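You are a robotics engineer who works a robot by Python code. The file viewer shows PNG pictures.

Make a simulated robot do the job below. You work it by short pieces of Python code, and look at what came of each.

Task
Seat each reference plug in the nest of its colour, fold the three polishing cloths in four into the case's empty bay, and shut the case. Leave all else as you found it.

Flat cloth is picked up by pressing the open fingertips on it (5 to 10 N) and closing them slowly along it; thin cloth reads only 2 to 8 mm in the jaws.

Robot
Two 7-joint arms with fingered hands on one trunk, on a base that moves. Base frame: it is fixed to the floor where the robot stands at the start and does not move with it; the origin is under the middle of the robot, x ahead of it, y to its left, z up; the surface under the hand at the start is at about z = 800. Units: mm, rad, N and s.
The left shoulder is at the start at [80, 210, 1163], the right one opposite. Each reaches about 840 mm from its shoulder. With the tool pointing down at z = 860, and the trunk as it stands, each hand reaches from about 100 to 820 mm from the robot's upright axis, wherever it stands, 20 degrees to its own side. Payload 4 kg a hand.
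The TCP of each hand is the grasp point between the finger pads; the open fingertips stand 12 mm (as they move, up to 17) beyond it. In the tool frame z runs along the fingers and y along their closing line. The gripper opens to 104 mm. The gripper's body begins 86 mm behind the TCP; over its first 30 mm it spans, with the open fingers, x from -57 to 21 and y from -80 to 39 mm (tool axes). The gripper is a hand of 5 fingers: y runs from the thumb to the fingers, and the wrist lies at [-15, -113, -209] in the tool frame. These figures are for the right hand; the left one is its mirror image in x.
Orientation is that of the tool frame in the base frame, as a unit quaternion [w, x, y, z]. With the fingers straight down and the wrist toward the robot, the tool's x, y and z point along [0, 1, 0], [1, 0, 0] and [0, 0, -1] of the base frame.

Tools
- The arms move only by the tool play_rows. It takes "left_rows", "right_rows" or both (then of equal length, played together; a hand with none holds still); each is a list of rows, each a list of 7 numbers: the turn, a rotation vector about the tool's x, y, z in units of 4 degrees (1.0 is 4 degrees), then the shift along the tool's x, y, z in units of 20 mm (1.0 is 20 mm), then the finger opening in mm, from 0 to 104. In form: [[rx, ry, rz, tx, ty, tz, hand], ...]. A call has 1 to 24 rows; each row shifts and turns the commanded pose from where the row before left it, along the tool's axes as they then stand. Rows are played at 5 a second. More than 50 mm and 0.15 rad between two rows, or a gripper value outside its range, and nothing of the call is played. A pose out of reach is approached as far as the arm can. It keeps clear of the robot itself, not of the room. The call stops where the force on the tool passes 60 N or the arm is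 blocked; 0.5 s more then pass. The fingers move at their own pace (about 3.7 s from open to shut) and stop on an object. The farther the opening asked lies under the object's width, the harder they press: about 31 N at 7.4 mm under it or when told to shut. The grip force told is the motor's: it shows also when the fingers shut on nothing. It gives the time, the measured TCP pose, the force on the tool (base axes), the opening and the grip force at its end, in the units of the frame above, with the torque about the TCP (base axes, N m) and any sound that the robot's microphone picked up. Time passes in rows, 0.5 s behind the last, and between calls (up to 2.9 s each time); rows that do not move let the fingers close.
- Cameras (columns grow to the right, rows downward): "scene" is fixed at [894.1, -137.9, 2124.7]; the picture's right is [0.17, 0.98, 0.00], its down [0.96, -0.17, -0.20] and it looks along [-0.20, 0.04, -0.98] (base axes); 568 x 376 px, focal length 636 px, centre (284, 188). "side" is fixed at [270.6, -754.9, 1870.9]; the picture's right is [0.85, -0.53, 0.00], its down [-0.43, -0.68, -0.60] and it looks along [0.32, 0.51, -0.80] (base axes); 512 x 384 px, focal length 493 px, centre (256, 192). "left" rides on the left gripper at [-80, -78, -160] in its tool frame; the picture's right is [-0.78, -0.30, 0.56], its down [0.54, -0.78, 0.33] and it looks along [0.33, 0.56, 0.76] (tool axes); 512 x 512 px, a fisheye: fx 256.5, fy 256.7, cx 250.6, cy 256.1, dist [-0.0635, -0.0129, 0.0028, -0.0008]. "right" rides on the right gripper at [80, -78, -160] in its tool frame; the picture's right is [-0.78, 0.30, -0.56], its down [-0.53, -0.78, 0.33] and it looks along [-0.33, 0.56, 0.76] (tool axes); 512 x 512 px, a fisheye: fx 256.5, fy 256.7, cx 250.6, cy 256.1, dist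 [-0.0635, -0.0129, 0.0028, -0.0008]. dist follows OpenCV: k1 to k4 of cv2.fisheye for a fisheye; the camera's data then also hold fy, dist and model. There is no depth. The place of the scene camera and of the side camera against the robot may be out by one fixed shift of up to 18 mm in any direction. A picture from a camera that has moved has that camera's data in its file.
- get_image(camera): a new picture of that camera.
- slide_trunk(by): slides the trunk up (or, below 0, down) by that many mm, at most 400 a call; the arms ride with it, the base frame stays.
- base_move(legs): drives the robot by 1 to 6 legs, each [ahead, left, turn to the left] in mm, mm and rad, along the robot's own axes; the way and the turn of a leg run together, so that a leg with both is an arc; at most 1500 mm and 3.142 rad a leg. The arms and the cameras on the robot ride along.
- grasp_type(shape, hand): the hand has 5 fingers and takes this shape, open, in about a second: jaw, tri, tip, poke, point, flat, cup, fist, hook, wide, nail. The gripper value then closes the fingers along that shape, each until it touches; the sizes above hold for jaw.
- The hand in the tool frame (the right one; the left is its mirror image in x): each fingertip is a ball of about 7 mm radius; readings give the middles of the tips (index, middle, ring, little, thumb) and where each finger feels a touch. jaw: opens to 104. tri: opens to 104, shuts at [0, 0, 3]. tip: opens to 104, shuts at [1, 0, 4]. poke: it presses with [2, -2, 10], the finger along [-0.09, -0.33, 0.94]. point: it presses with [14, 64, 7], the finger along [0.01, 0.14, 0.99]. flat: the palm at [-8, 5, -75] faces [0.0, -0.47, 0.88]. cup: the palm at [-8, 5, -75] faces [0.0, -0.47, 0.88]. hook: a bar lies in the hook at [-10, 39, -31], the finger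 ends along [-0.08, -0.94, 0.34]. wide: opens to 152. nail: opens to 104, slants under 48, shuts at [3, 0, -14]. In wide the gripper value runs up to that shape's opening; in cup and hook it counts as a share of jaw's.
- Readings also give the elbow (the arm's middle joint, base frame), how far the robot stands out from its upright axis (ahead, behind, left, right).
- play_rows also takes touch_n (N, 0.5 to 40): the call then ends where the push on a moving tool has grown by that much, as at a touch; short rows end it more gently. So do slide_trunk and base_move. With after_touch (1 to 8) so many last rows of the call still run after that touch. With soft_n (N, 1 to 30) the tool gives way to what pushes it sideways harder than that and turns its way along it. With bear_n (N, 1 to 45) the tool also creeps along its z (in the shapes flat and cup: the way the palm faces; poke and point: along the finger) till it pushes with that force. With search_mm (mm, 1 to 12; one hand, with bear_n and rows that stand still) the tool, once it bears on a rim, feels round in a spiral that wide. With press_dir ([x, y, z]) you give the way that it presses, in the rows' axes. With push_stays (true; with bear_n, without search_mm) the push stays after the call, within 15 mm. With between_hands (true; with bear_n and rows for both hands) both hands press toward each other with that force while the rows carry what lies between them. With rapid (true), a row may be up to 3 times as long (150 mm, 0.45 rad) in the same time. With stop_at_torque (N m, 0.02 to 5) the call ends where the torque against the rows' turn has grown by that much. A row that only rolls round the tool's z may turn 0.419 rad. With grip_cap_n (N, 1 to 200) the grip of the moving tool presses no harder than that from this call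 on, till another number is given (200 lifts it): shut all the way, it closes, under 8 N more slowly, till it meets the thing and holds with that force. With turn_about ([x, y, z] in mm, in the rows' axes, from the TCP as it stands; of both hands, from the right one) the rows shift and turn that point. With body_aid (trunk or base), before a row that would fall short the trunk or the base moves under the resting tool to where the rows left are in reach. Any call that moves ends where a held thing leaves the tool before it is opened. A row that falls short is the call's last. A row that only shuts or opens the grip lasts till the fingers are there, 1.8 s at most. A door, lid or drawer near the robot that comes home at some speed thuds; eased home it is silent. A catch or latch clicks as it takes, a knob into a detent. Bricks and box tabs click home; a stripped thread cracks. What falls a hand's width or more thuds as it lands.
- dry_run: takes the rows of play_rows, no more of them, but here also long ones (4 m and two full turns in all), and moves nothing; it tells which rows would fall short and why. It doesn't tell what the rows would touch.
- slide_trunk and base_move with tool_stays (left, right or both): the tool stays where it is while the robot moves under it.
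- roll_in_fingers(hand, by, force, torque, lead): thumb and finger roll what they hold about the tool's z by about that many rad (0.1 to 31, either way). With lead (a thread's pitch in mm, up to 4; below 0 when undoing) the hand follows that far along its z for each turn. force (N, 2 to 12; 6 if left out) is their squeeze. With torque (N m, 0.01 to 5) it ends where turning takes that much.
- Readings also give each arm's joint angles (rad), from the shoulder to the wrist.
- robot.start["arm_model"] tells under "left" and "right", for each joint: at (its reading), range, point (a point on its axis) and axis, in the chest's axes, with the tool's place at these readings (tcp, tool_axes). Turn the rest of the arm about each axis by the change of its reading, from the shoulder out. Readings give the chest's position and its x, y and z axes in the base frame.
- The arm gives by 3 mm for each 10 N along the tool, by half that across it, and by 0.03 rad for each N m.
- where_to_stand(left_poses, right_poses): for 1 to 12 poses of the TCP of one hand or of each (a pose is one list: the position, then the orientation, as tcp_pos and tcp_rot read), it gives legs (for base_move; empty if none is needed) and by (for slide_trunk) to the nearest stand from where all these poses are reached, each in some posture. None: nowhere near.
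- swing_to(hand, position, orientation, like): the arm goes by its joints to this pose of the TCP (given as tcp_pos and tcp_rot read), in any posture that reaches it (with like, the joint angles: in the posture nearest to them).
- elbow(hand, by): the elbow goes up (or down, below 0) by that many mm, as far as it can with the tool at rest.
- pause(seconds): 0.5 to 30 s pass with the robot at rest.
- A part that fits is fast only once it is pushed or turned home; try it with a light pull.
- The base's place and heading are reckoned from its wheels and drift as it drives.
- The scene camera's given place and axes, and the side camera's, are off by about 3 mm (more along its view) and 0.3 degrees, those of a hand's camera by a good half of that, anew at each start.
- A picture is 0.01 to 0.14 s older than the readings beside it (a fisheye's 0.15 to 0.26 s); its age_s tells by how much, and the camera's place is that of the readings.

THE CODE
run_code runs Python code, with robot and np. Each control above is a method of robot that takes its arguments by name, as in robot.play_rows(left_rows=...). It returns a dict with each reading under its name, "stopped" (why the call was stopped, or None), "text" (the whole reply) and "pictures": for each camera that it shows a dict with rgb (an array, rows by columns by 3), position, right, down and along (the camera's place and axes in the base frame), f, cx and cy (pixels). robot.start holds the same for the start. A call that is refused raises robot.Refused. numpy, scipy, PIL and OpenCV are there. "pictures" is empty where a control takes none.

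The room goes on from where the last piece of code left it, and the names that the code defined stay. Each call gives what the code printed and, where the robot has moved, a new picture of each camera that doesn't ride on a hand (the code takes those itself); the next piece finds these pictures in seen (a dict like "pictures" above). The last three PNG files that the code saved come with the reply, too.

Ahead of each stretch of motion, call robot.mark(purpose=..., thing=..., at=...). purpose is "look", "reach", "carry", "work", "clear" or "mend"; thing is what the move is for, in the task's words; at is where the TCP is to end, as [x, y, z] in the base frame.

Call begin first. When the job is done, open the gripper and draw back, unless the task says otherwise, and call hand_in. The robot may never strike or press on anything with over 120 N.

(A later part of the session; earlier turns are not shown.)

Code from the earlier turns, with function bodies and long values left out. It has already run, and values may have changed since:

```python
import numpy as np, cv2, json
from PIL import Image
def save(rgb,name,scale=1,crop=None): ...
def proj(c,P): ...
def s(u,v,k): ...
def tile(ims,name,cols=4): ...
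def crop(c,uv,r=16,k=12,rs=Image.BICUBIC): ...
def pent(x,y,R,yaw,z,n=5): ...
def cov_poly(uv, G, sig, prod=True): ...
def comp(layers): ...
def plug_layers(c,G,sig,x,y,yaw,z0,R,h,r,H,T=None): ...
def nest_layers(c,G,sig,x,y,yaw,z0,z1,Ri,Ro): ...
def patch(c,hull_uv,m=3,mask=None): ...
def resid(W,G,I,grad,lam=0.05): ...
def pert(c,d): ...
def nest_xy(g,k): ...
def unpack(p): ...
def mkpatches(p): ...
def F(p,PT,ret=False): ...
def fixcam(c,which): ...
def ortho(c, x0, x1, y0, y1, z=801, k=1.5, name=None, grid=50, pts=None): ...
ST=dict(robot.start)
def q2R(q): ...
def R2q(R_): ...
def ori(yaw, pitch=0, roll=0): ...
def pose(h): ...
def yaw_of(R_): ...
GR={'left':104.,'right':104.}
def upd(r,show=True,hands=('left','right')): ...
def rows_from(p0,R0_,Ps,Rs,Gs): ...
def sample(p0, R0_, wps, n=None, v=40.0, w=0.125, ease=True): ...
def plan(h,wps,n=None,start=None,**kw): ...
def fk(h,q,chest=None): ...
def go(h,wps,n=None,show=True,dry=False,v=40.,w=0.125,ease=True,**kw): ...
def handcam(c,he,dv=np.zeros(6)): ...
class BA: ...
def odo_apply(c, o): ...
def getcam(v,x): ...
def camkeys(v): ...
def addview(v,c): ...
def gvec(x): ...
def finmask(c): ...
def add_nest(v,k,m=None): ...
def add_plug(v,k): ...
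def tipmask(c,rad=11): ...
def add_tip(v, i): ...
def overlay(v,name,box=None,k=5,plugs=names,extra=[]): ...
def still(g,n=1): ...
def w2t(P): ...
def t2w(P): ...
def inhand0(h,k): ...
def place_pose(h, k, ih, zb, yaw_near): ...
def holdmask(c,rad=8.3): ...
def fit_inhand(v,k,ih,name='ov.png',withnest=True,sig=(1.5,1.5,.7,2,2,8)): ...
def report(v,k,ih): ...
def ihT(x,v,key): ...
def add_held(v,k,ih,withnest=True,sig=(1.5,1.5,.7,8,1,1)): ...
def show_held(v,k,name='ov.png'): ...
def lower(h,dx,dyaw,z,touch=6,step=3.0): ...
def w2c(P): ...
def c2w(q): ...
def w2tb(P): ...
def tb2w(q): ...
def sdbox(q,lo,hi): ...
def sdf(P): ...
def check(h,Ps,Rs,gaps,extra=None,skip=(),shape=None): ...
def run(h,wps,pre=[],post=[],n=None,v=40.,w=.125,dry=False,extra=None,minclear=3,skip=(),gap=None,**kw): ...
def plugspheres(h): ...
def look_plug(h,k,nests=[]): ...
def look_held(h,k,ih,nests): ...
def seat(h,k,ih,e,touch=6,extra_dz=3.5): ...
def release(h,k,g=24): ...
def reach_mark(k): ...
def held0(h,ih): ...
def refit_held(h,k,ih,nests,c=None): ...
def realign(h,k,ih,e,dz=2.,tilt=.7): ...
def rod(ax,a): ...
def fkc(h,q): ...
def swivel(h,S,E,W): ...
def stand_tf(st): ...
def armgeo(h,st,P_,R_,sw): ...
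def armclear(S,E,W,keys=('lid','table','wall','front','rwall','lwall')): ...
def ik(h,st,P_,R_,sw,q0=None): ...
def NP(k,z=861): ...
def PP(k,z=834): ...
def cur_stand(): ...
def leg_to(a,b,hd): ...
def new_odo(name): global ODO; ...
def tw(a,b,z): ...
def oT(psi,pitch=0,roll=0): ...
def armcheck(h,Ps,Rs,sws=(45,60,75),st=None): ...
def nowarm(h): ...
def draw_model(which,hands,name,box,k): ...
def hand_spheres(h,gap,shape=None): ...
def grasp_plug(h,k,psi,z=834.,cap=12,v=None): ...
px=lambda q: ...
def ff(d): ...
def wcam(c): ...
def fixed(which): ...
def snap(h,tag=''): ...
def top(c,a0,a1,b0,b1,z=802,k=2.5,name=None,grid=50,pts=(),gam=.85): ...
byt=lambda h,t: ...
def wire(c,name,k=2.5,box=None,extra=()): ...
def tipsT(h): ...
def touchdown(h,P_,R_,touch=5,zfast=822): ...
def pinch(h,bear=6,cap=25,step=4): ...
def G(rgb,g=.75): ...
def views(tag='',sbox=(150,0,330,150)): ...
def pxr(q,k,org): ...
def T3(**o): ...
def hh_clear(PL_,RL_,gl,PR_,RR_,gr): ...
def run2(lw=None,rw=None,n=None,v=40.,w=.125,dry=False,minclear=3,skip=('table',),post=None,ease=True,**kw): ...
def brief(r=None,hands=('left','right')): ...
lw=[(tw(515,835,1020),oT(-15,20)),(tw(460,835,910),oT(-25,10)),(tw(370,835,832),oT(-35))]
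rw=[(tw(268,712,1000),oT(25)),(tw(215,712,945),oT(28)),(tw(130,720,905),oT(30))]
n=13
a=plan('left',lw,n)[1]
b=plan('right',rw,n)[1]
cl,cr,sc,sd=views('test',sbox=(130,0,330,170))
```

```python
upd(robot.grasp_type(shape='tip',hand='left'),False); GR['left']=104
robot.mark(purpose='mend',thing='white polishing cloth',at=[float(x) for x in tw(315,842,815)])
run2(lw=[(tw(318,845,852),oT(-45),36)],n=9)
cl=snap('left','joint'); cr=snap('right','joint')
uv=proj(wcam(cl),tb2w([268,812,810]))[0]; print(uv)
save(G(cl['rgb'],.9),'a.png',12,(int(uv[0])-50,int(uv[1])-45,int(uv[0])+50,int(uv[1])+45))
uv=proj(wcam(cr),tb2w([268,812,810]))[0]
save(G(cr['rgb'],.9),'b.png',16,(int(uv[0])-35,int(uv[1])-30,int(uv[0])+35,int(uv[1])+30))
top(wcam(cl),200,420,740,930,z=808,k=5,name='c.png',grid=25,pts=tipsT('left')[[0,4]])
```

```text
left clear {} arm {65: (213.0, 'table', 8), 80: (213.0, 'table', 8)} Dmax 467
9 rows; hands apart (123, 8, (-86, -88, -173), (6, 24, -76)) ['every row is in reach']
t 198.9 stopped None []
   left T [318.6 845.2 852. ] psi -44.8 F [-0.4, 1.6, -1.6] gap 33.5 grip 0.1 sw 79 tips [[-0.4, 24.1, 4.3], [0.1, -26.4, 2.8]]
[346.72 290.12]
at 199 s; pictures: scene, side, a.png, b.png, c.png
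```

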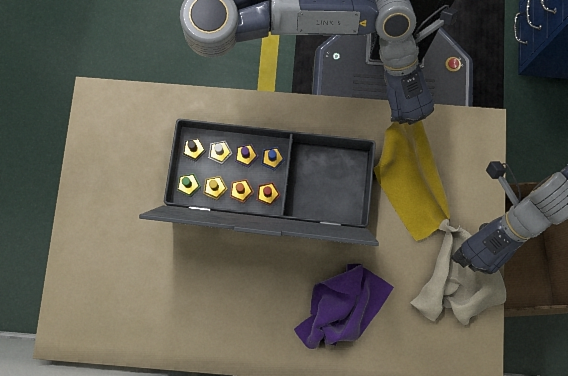

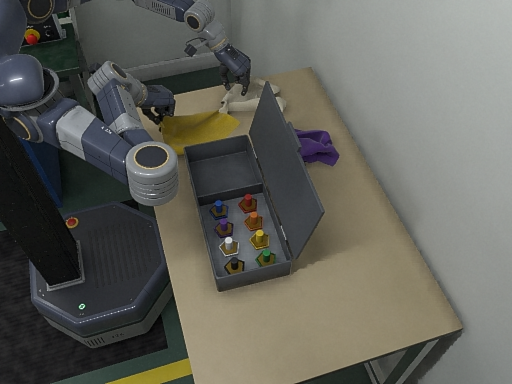

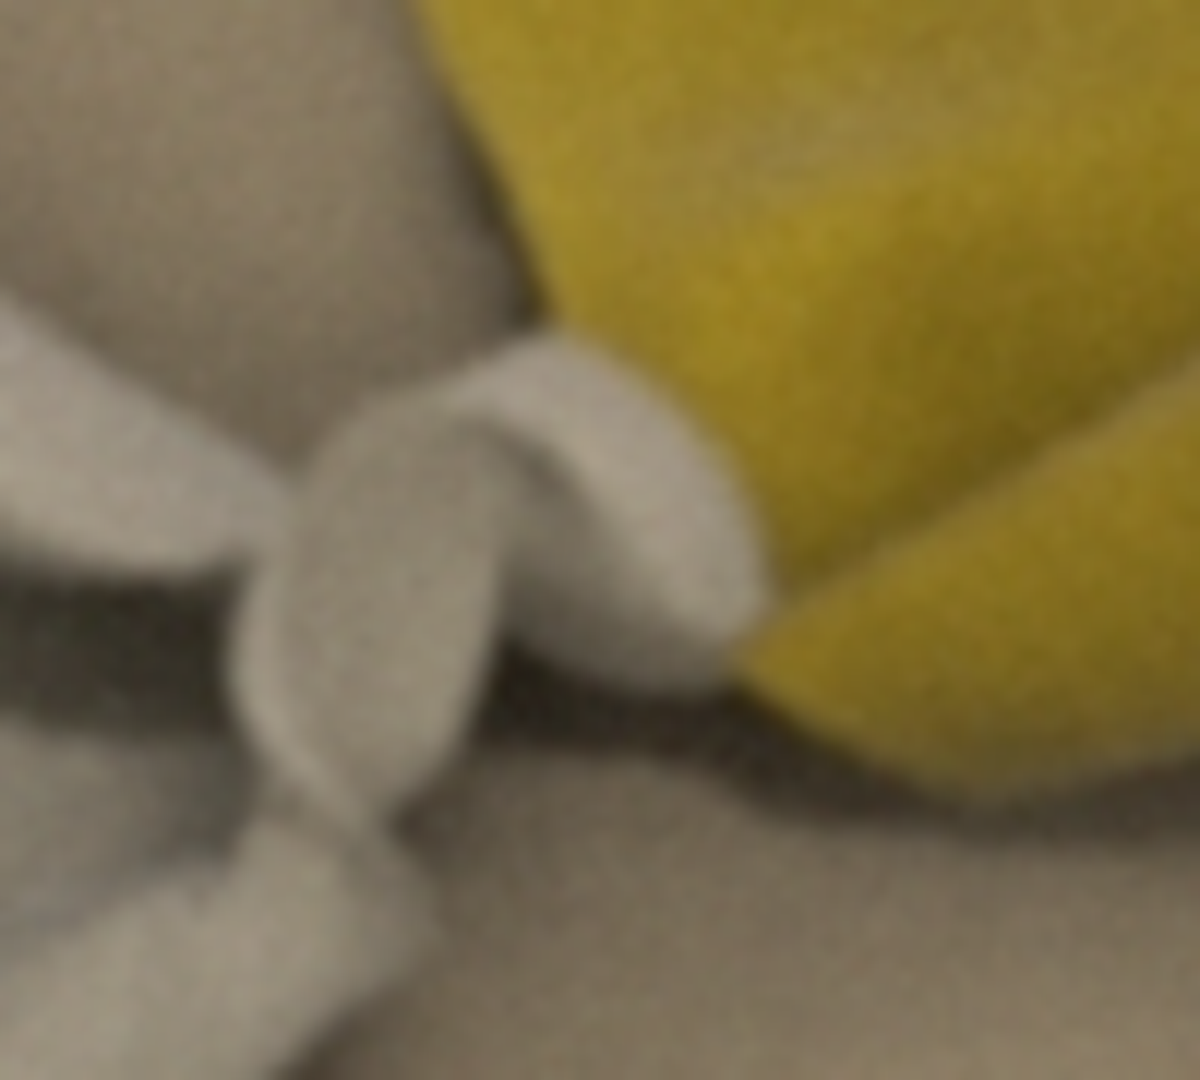

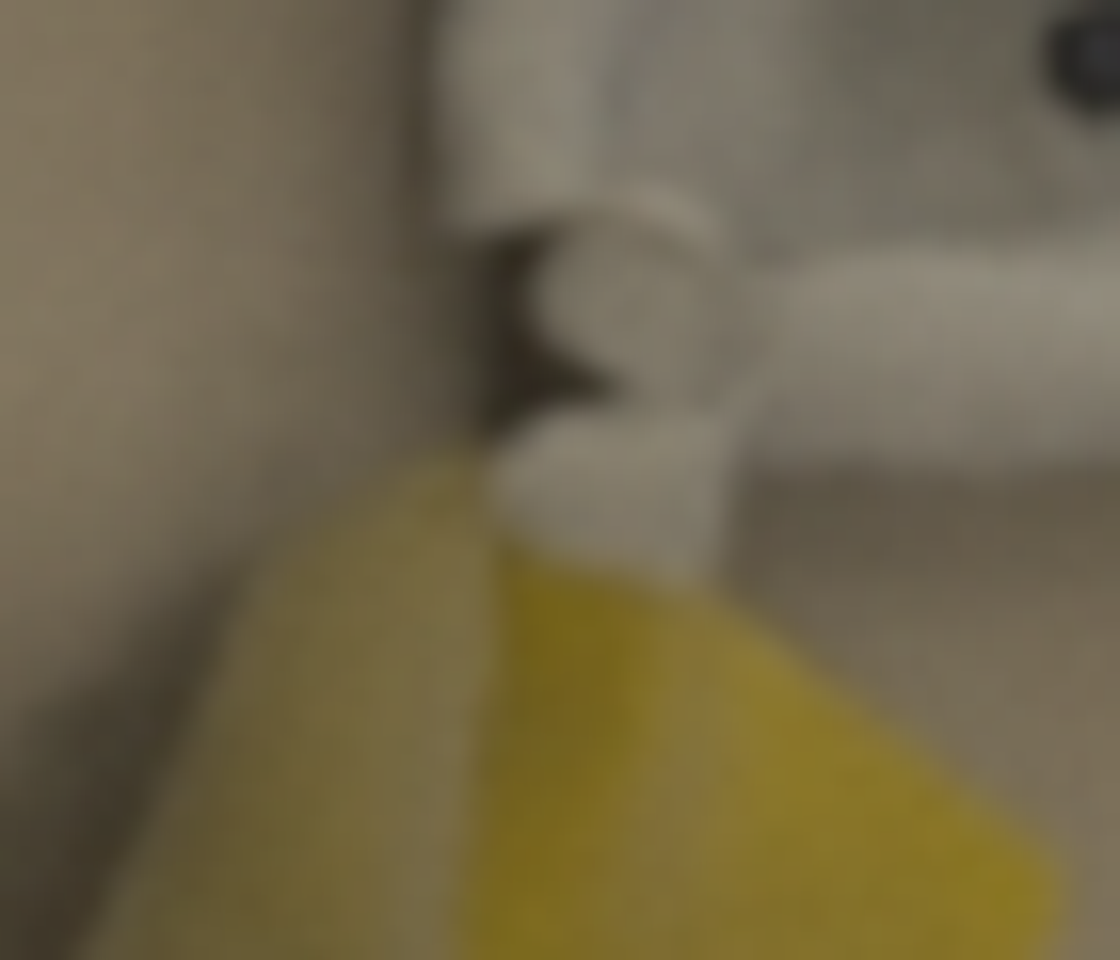

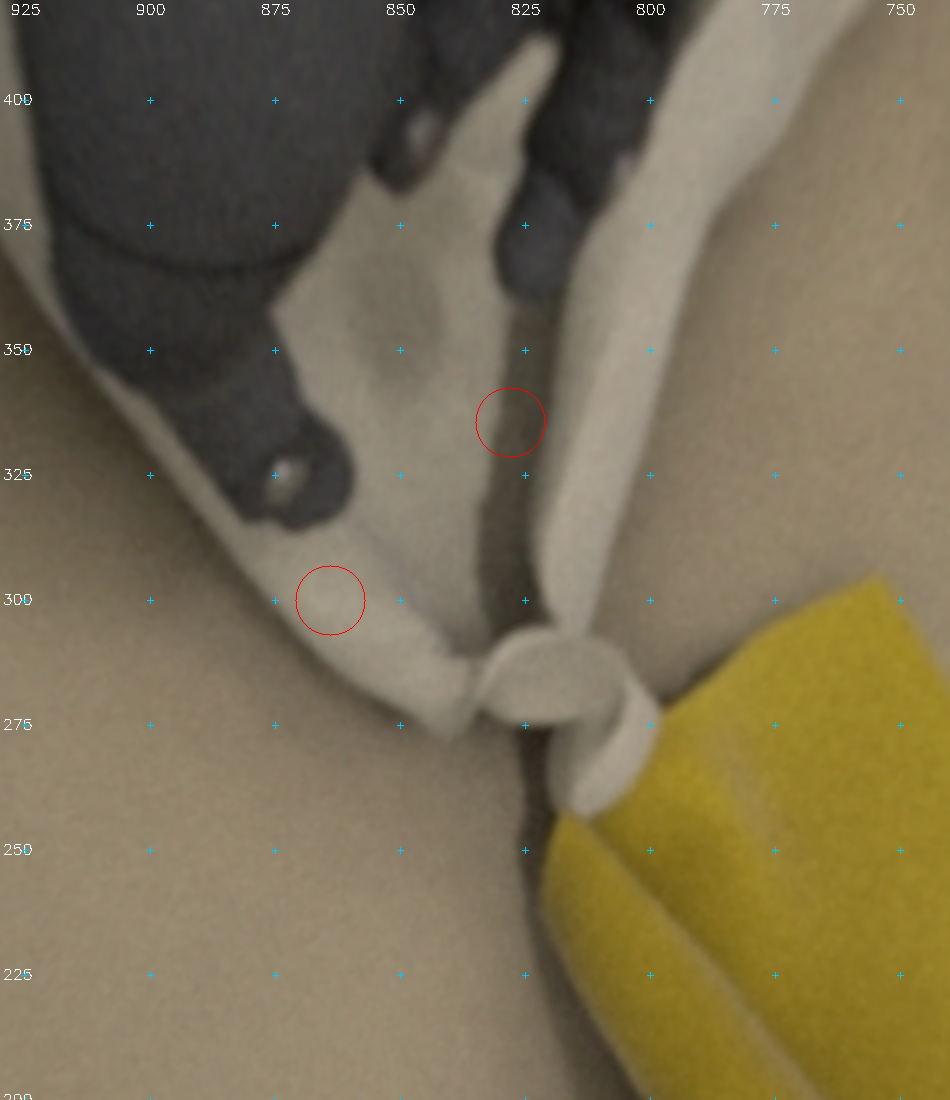

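```python
import inspect
cl,cr,sc,sd=views('s0',(150,100,450,330)) if False else (None,)*4
```

```text
at 199 s; pictures: none, as the robot has not moved
```

```python
cl,cr,sc,sd=views('s1')
print(ST.keys())
print(ST['right_force'] if 'right_force' in ST else '', pose('left'),pose('right'))
print(tipsT('left'),tipsT('right'))
```

```text
dict_keys(['stopped', 'text', 'clock', 'left_tcp_pos', 'left_tcp_rot', 'left_wrist_force', 'left_ft_torque', 'left_finger_gap', 'left_grasp_force', 'left_shape', 'left_fingertips', 'left_joint angles', 'left_elbow', 'right_tcp_pos', 'right_tcp_rot', 'right_wrist_force', 'right_ft_torque', 'right_finger_gap', 'right_grasp_force', 'right_shape', 'right_fingertips', 'right_joint angles', 'right_elbow', 'trunk travel left (down, up)', 'robot x, y, heading', 'stands out', 'chest position', 'chest axes', 'pictures', 'arm_model', "right joints allow a turn about the tool's z of", 'left_mean force', 'right_mean force', 'right_touch', 'stopped in row 7 (right hand)', 'stopped in row 6 (right hand)', 'stopped in row 4 (right hand)', "left joints allow a turn about the tool's z of", 'stopped in row 8 (left hand)', 'stopped in row 8 (right hand)'])
 (array([832.2, 258.9, 852. ]), Rotation.from_matrix(array([[ 0.86,  0.52,  0.  ],
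                            [ 0.52, -0.86, -0.  ],
                            [-0.  ,  0.  , -1.  ]]))) (array([558.2, 181.5, 934.6]), Rotation.from_matrix(array([[-0.27,  0.96,  0.  ],
                            [ 0.96,  0.27, -0.  ],
                            [-0.  ,  0.  , -1.  ]])))
[[335.42 827.95 847.79]
 [321.92 854.95 899.27]
 [331.55 867.11 906.55]
 [337.94 876.56 913.83]
 [299.93 863.89 849.1 ]] [[  75.31  707.58  932.5 ]
 [  74.11  694.8   993.81]
 [  80.44  680.46 1000.33]
 [  85.06  668.13 1004.15]
 [  65.51  700.95  932.99]]
at 199 s; pictures: hands.png, fixed.png
```

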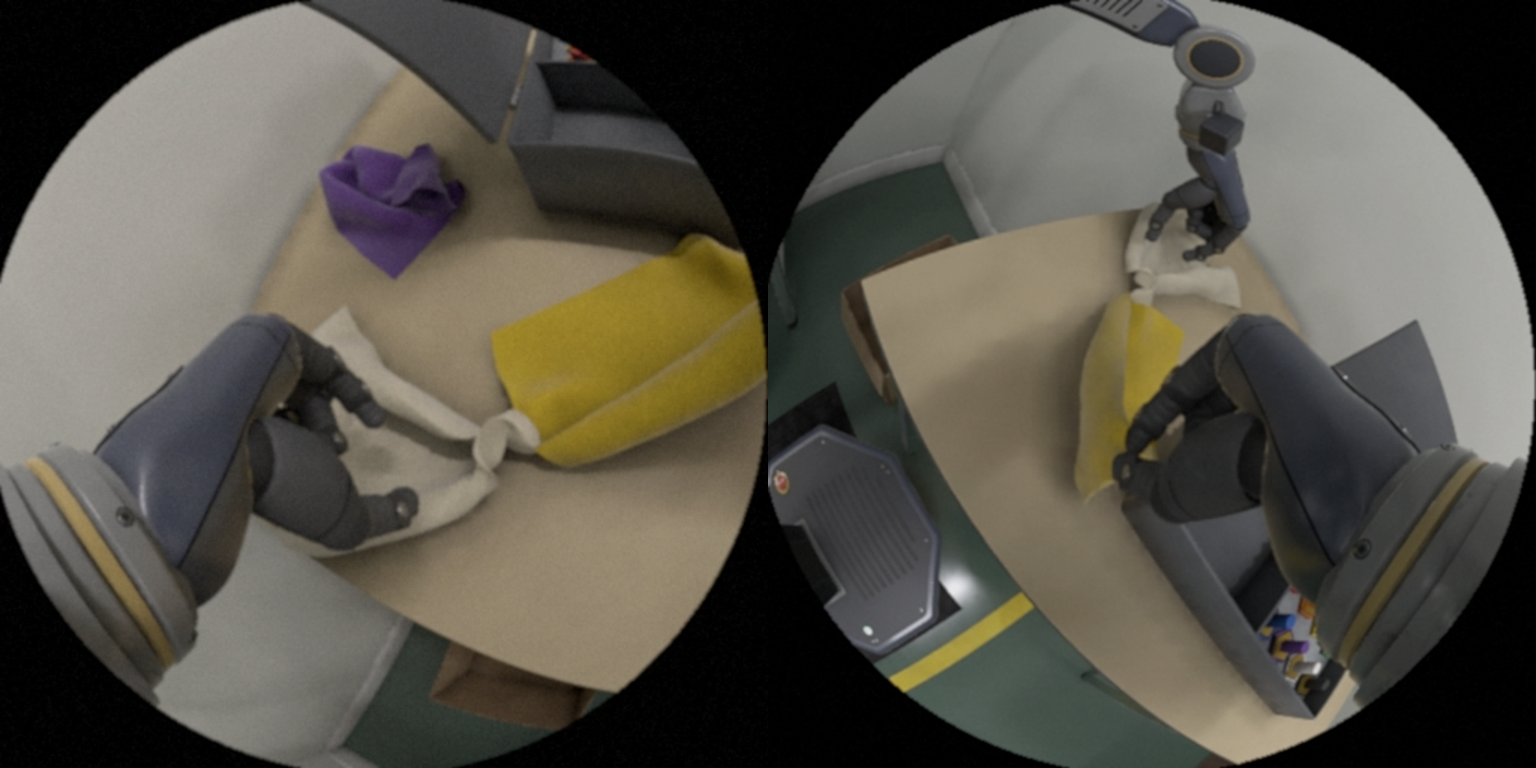

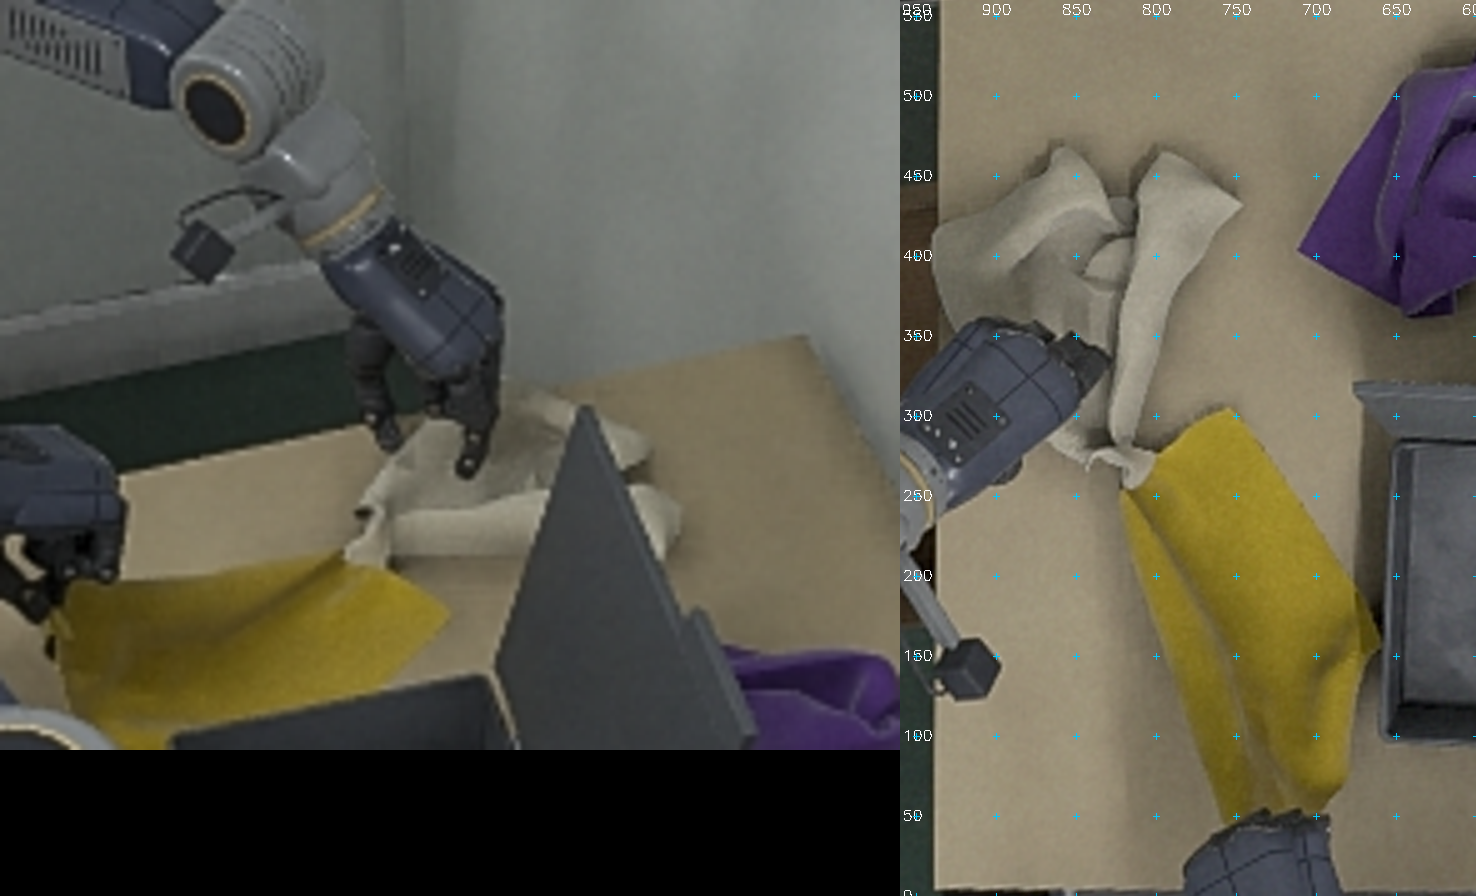

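```python
def avg(cam,n=6):
    return np.mean([robot.get_image(camera=cam)['pictures'][cam]['rgb'].astype(float) for _ in range(n)],0).astype(np.uint8)
al=avg('left'); ar=avg('right'); asd=avg('side')
t1=Image.fromarray(al).crop((270,235,390,335)).resize((960,800),Image.LANCZOS)
t2=Image.fromarray(ar).crop((210,155,300,230)).resize((960,800),Image.LANCZOS)
tile([t1,t2],'z1.png',2)
print(ST['clock'], ST['right_wrist_force'], ST['left_wrist_force'])
```

```text
198.9 [-0.8, -0.2, 1.1] [-0.4, 1.6, -1.6]
at 199 s; pictures: z1.png
```

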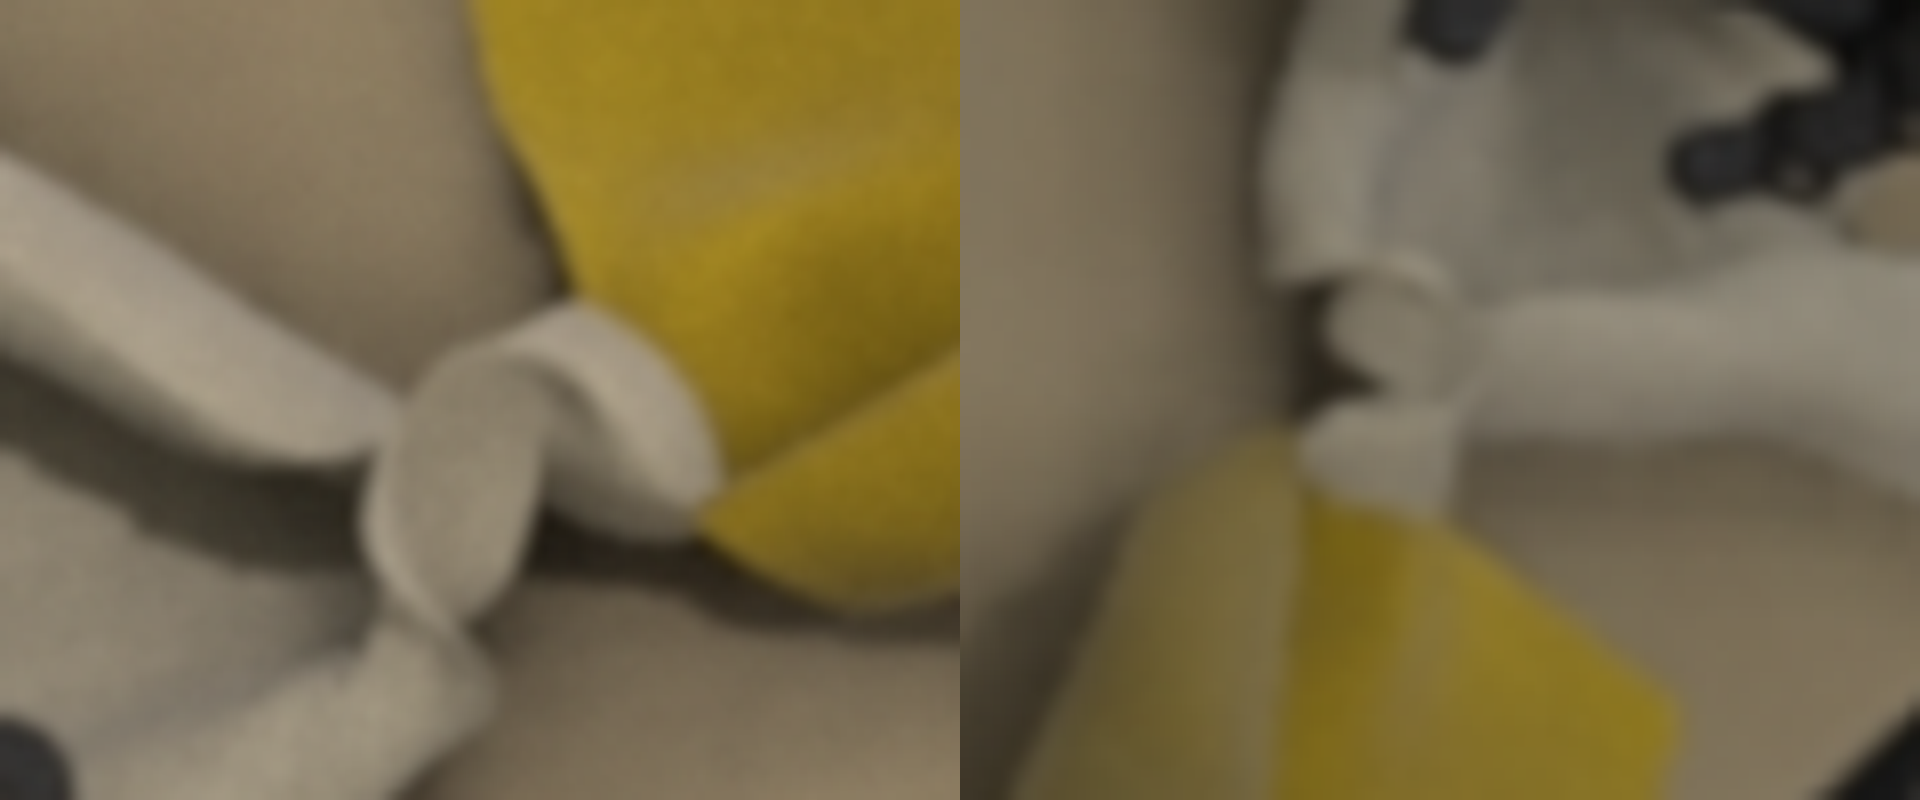

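```python
P=tw(314,843,803)
robot.mark(purpose="mend",thing="white polishing cloth (hold it down)",at=[float(x) for x in P])
touchdown('left',P,oT(-45),touch=6)
r=robot.play_rows(left_rows=still(GR['left'],5),bear_n=28,push_stays=True); upd(r,True,hands=('left',))
print(tipsT('left'))
run2(rw=[(tw(85,640,1050),oT(50))],v=12,dry=True,ease=False)
```

```text
clear {}
t 201.7 stopped: stopped in row 8 (left hand): the force on the tool changed by as much as was asked; the commanded pose now lies on the row's line, as far along as the tool got
  left [826.6 257.9 813.3] yaw -58.9 z [-0.    0.01 -1.  ] F [-0.4, 1.7, -0.3] gap 33.8 grip 0.1 elbow [645.0, 629.0, 1054.0]
    left joints allow a turn about the tool's z of : [1.571, -2.793]
    stopped in row 8 (left hand) : the force on the tool changed by as much as was asked; the commanded pose now lies on the row's line, as far along as the tool got
t 203.2 stopped: None
  left [827.1 257.  812. ] yaw -58.8 z [ 0.  0. -1.] F [-1.9, 3.8, 27.3] gap 39.2 grip 9.9 elbow [645.0, 627.0, 1051.0]
    left_mean force : [-1.77, 3.13, 21.51]
    left_still pressing with : 28
    left_touch : [[-2.4, 25.8, 12.6], None, None, None, None]
    right_mean force : [-0.01, 0.18, 0.34]
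    left joints allow a turn about the tool's z of : [1.396, -2.793]
[[331.46 824.99 809.77]
 [317.48 851.58 859.33]
 [327.09 863.71 866.67]
 [333.47 873.13 874.  ]
 [294.55 861.63 808.44]]
right clear {} arm {76: (187.0, 'front', 0), 91: (253.0, 'front', 0)} Dmax 223
12 rows; hands apart (125, 0, (-86, -88, -173), (6, 24, -76)) ['every row is in reach']
at 203 s; pictures: scene, side
```

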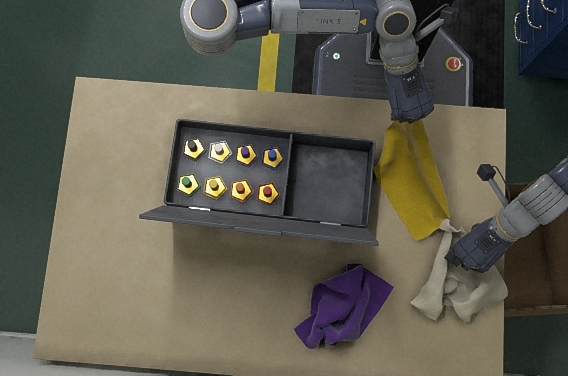

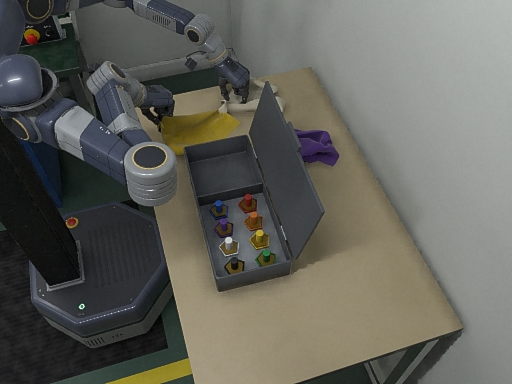

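```python
P=tw(85,640,1050)
robot.mark(purpose="mend",thing="yellow polishing cloth (draw it free of the white one)",at=[float(x) for x in P])
r=run2(rw=[(P,oT(50))],v=8,ease=False,touch_n=16,grip_cap_n=22)
print(r['text'])
print(w2tb(t2w(pose('right')[0])))
cl,cr,sc,sd=views('s2')
```

```text
right clear {} arm {76: (185.0, 'front', 0), 91: (250.0, 'front', 0)} Dmax 223
17 rows; hands apart (123, 0, (-86, -88, -173), (6, 24, -76)) ['every row is in reach']
t 208.9 stopped None []
   right T [  85.2  640.  1051. ] psi 50.0 F [3.2, 2.4, -3.0] gap 2.9 grip 21.9 sw 84 tips [[1.6, 5.7, 3.1], [-1.8, -3.8, 1.8]]
clock: 208.9
left_tcp_pos: [827.3, 256.4, 810.3]
left_tcp_rot: [0.002, 0.963, 0.268, 0.002]
left_wrist_force: [-4.3, 3.7, 28.9]
left_still pressing with: 28
left_ft_torque: [-0.03, -0.01, 0.0]
left_finger_gap: 21.2
left_grasp_force: 0.2
left_shape: tip
left_fingertips: [[-1.6, 10.2, 1.7], [8.4, -3.8, -47.9], [25.1, -6.2, -57.4], [37.0, -8.2, -62.9], [-1.0, -11.8, -0.7]]
left_touch: [[-4.0, 10.8, 10.2], -, -, -, [-3.5, -13.9, 10.1]]
left_joint angles: [0.583, 1.182, -1.621, 1.337, 1.197, -0.787, 0.003]
left_elbow: [644.0, 627.0, 1049.0]
right_tcp_pos: [555.8, 116.8, 1051.0]
right_tcp_rot: [0.002, 0.455, 0.891, -0.001]
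right_wrist_force: [3.2, 2.4, -3.0]
right_ft_torque: [-0.15, -0.05, -0.26]
right_finger_gap: 2.9
right_grasp_force: 21.9
right_shape: tip
right_fingertips: [[1.6, 5.7, 3.1], [-8.7, -2.1, -59.2], [-24.3, -3.7, -65.7], [-37.3, -5.8, -69.5], [-1.8, -3.8, 1.8]]
right_joint angles: [1.246, 1.669, -1.117, 2.264, 1.799, -1.218, 0.23]
right_elbow: [296.0, -192.1, 1183.0]
right joints allow a turn about the tool's z of: [0.175, -2.443]
trunk travel left (down, up): [-537.0, 303.0]
robot x, y, heading: [257.4, 333.3, -0.244]
stands out: [630.0, 270.0, 450.0, 560.0]
chest position: [260.1, 330.8, 1164.4]
chest axes: [[0.9711, -0.2386, 0.0012], [0.2386, 0.9711, 0.0001], [-0.0012, 0.0002, 1.0]]
[  85.18  640.02 1051.  ]
at 210 s; pictures: scene, side, hands.png, fixed.png
```

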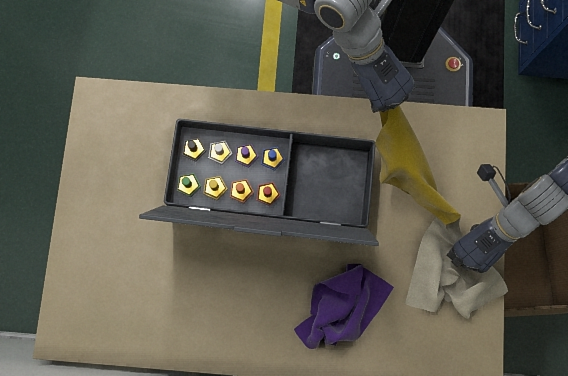

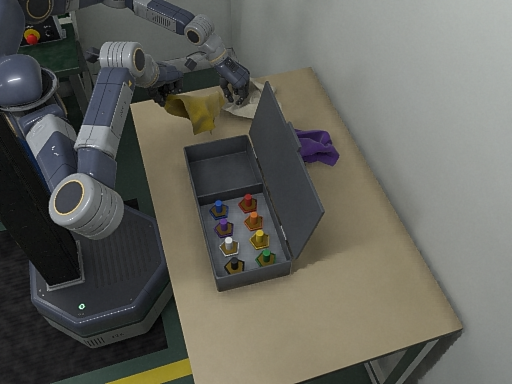

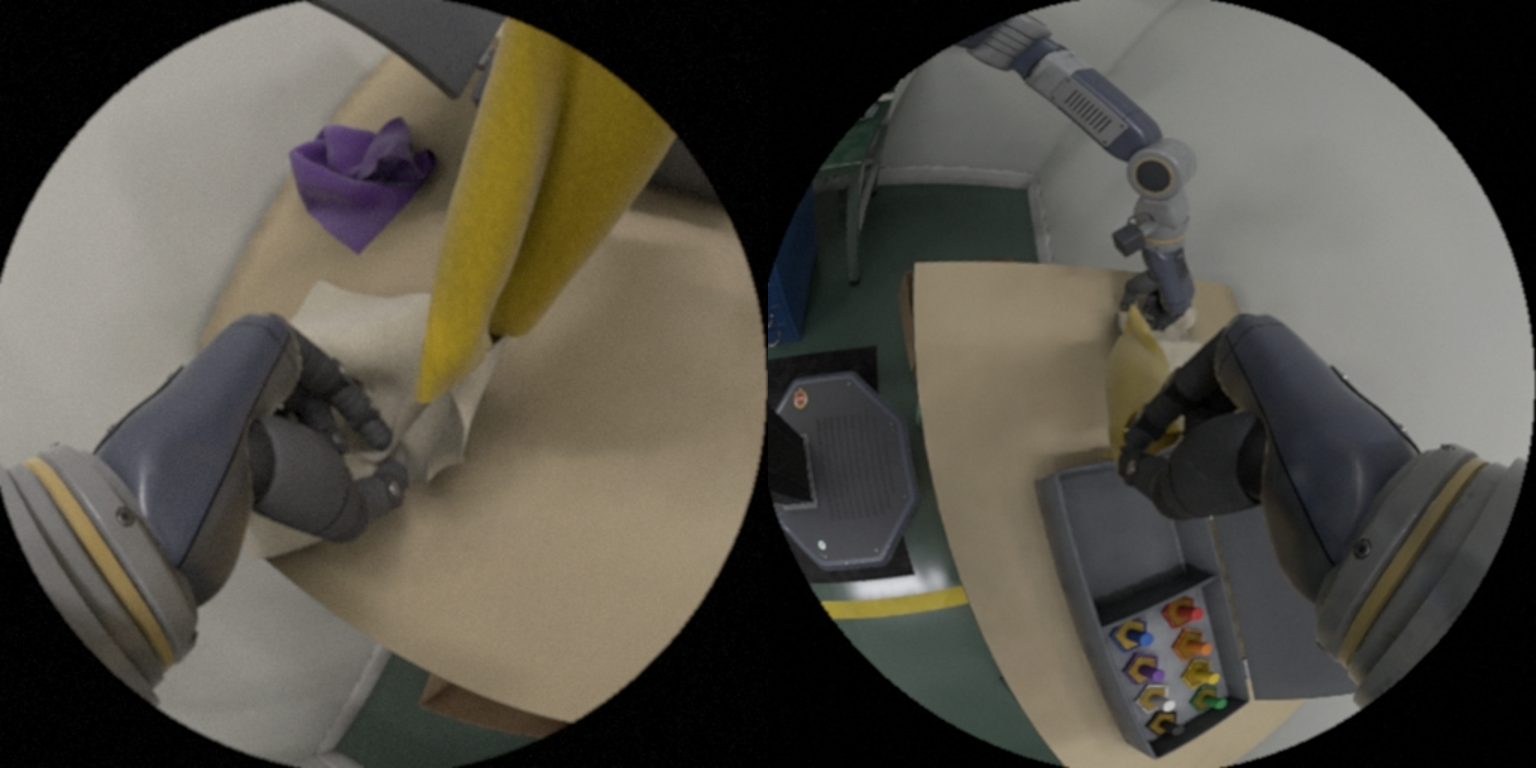

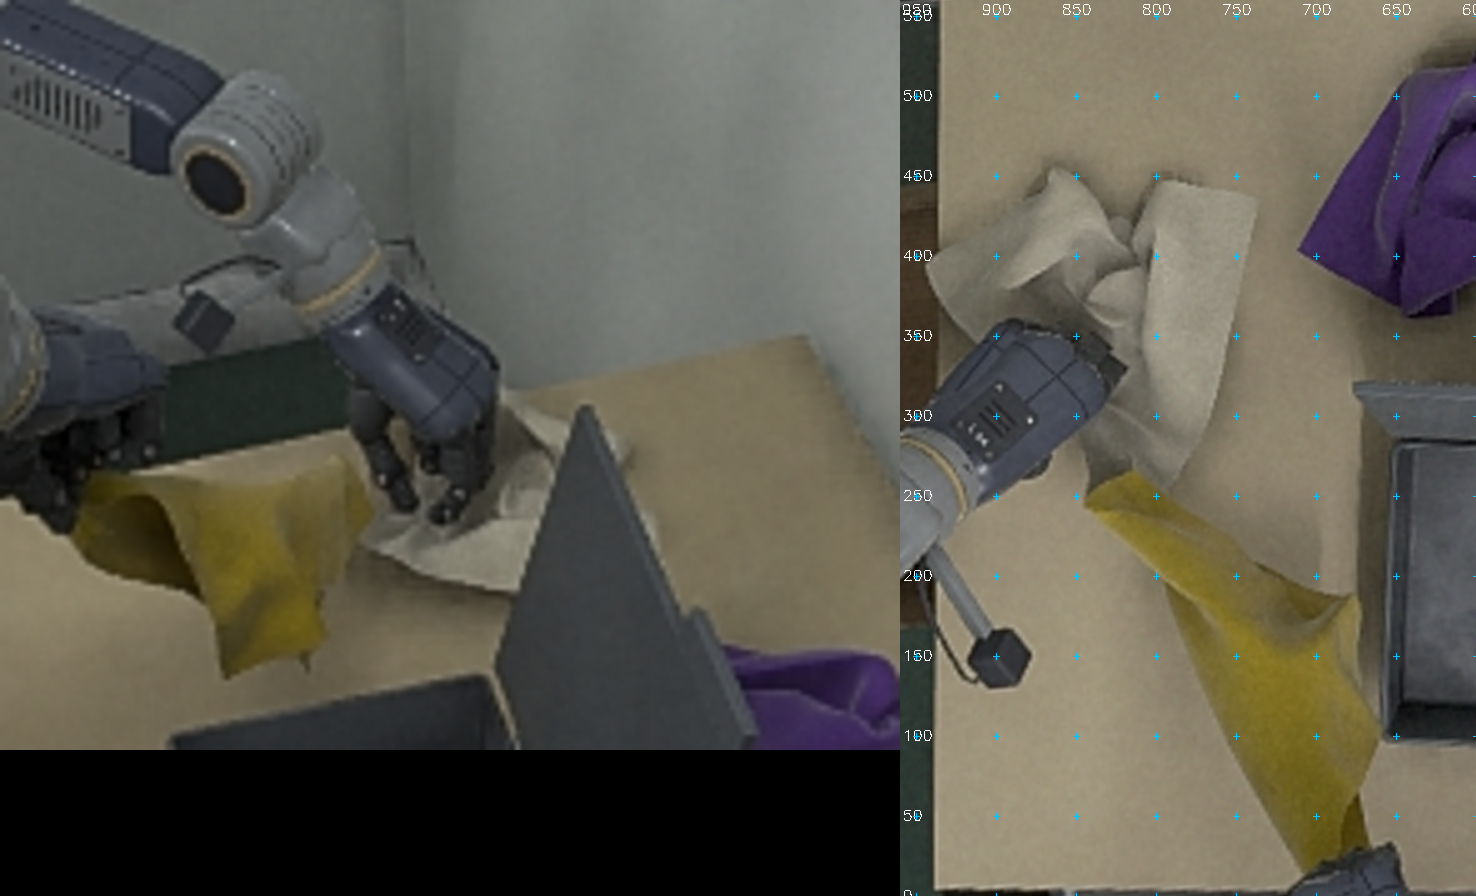

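```python
al=avg('left',4); ar=avg('right',4); asd=avg('side',4)
t1=Image.fromarray(al).crop((230,170,380,340)).resize((750,850),Image.LANCZOS)
t2=Image.fromarray(ar).crop((210,170,310,283)).resize((750,850),Image.LANCZOS)
t3=Image.fromarray(asd).crop((160,60,280,150)).resize((1200,900),Image.LANCZOS)
tile([t1,t2],'z1.png',2); t3.save('z2.png')
```

```text
at 210 s; pictures: z1.png, z2.png
```

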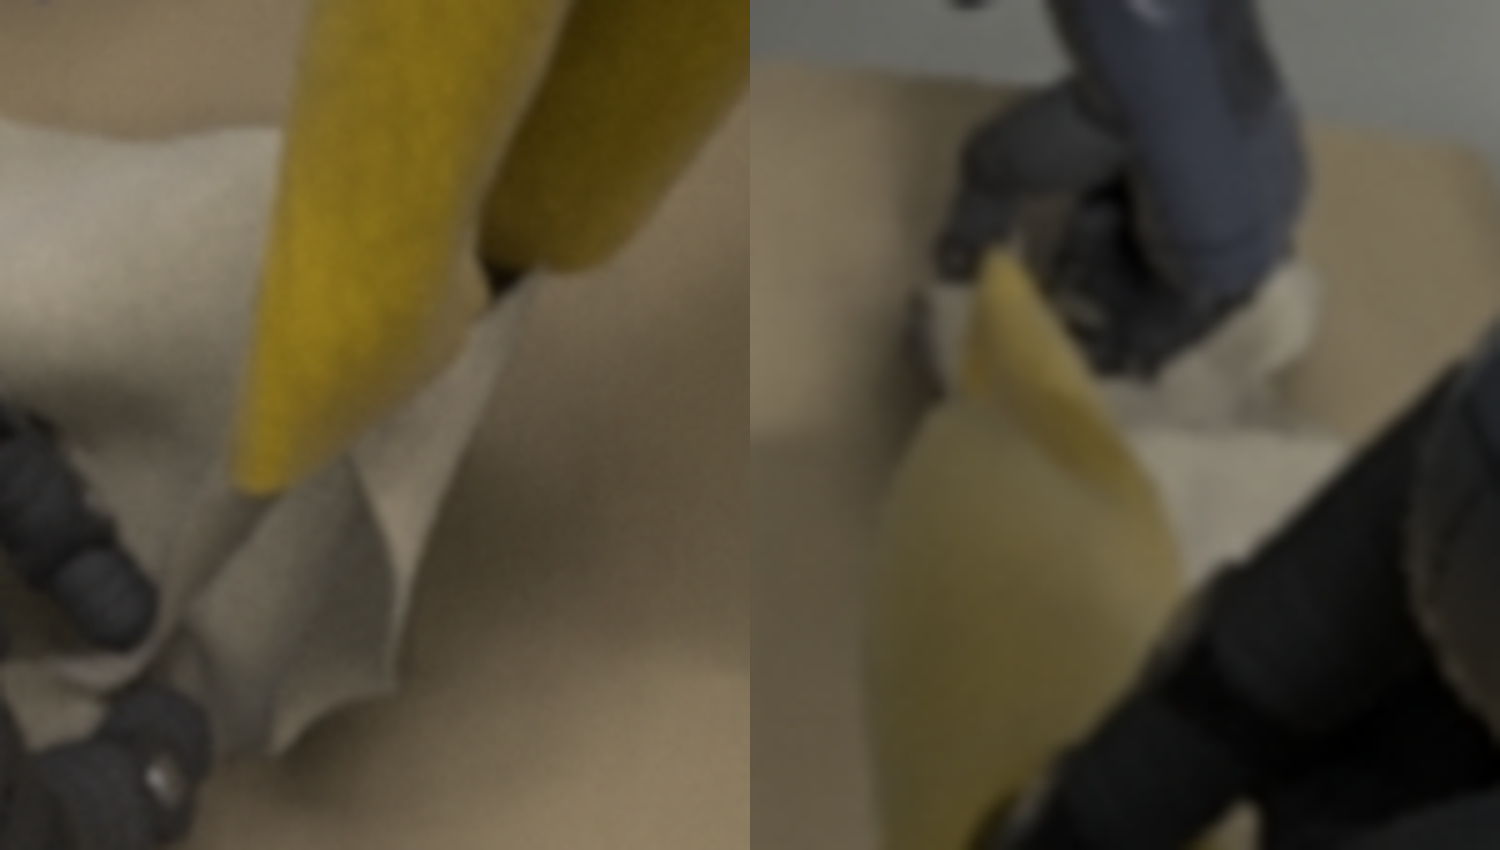

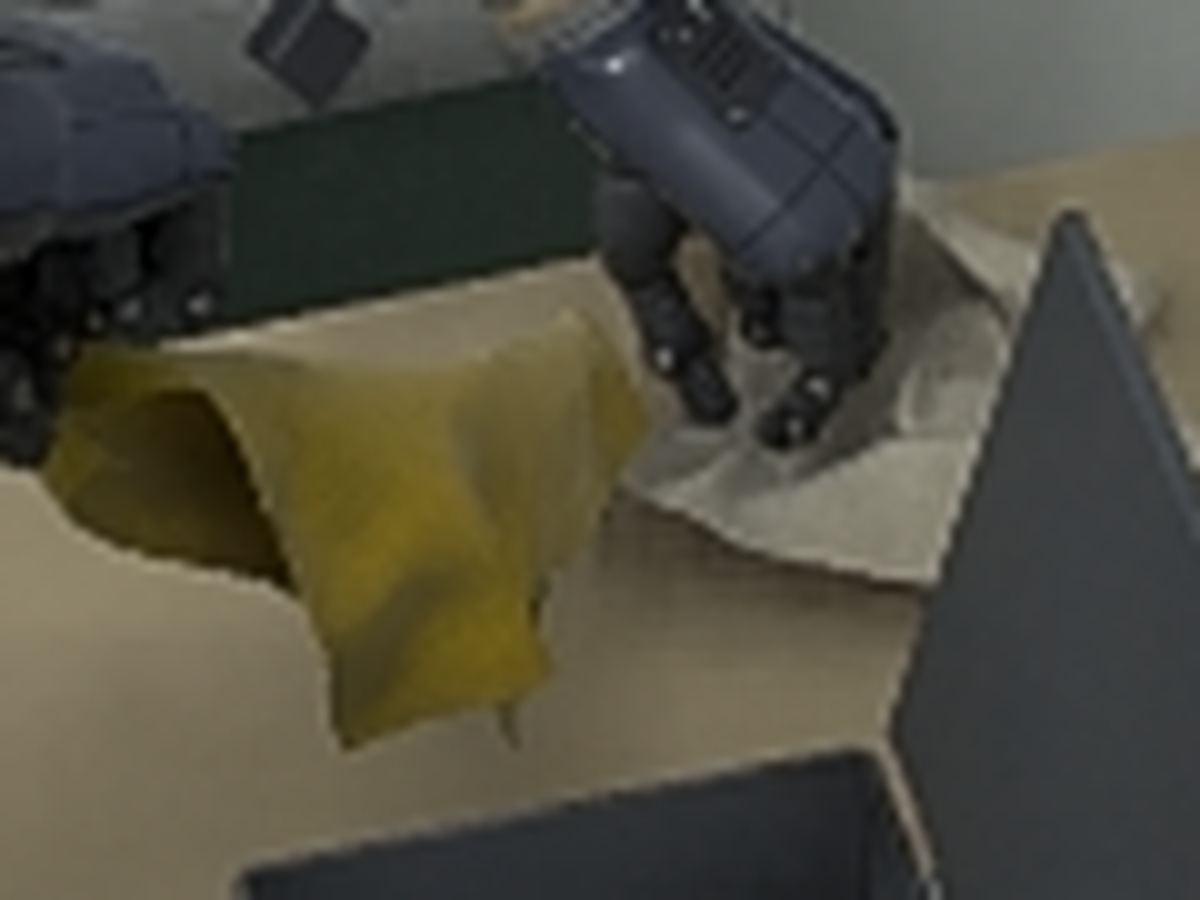

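```python
P=tw(75,585,1120)
robot.mark(purpose="mend",thing="yellow polishing cloth (draw it free of the white one)",at=[float(x) for x in P])
run2(rw=[(P,oT(50))],v=8,ease=False,dry=True)
r=run2(rw=[(P,oT(50))],v=8,ease=False,touch_n=16)
print(ST['left_wrist_force'],ST['left_finger_gap'])
cl,cr,sc,sd=views('s3')
```

```text
right clear {} arm {69: (250.0, 'front', 0), 84: (321.0, 'front', 0)} Dmax 264
12 rows; hands apart (197, 0, (-86, -88, -173), (3, 18, -10)) ['every row is in reach']
right clear {} arm {69: (250.0, 'front', 0), 84: (321.0, 'front', 0)} Dmax 264
12 rows; hands apart (197, 0, (-86, -88, -173), (3, 18, -10)) ['every row is in reach']
t 214.0 stopped None []
   right T [  75.3  585.1 1116.6] psi 50.1 F [8.9, 5.2, -8.9] gap 0.7 grip 21.9 sw 74 tips [[1.2, 9.2, 4.1], [-1.0, -0.2, -0.3]]
[-10.0, -3.3, 29.4] 22.0
at 214 s; pictures: scene, side, hands.png, fixed.png
```

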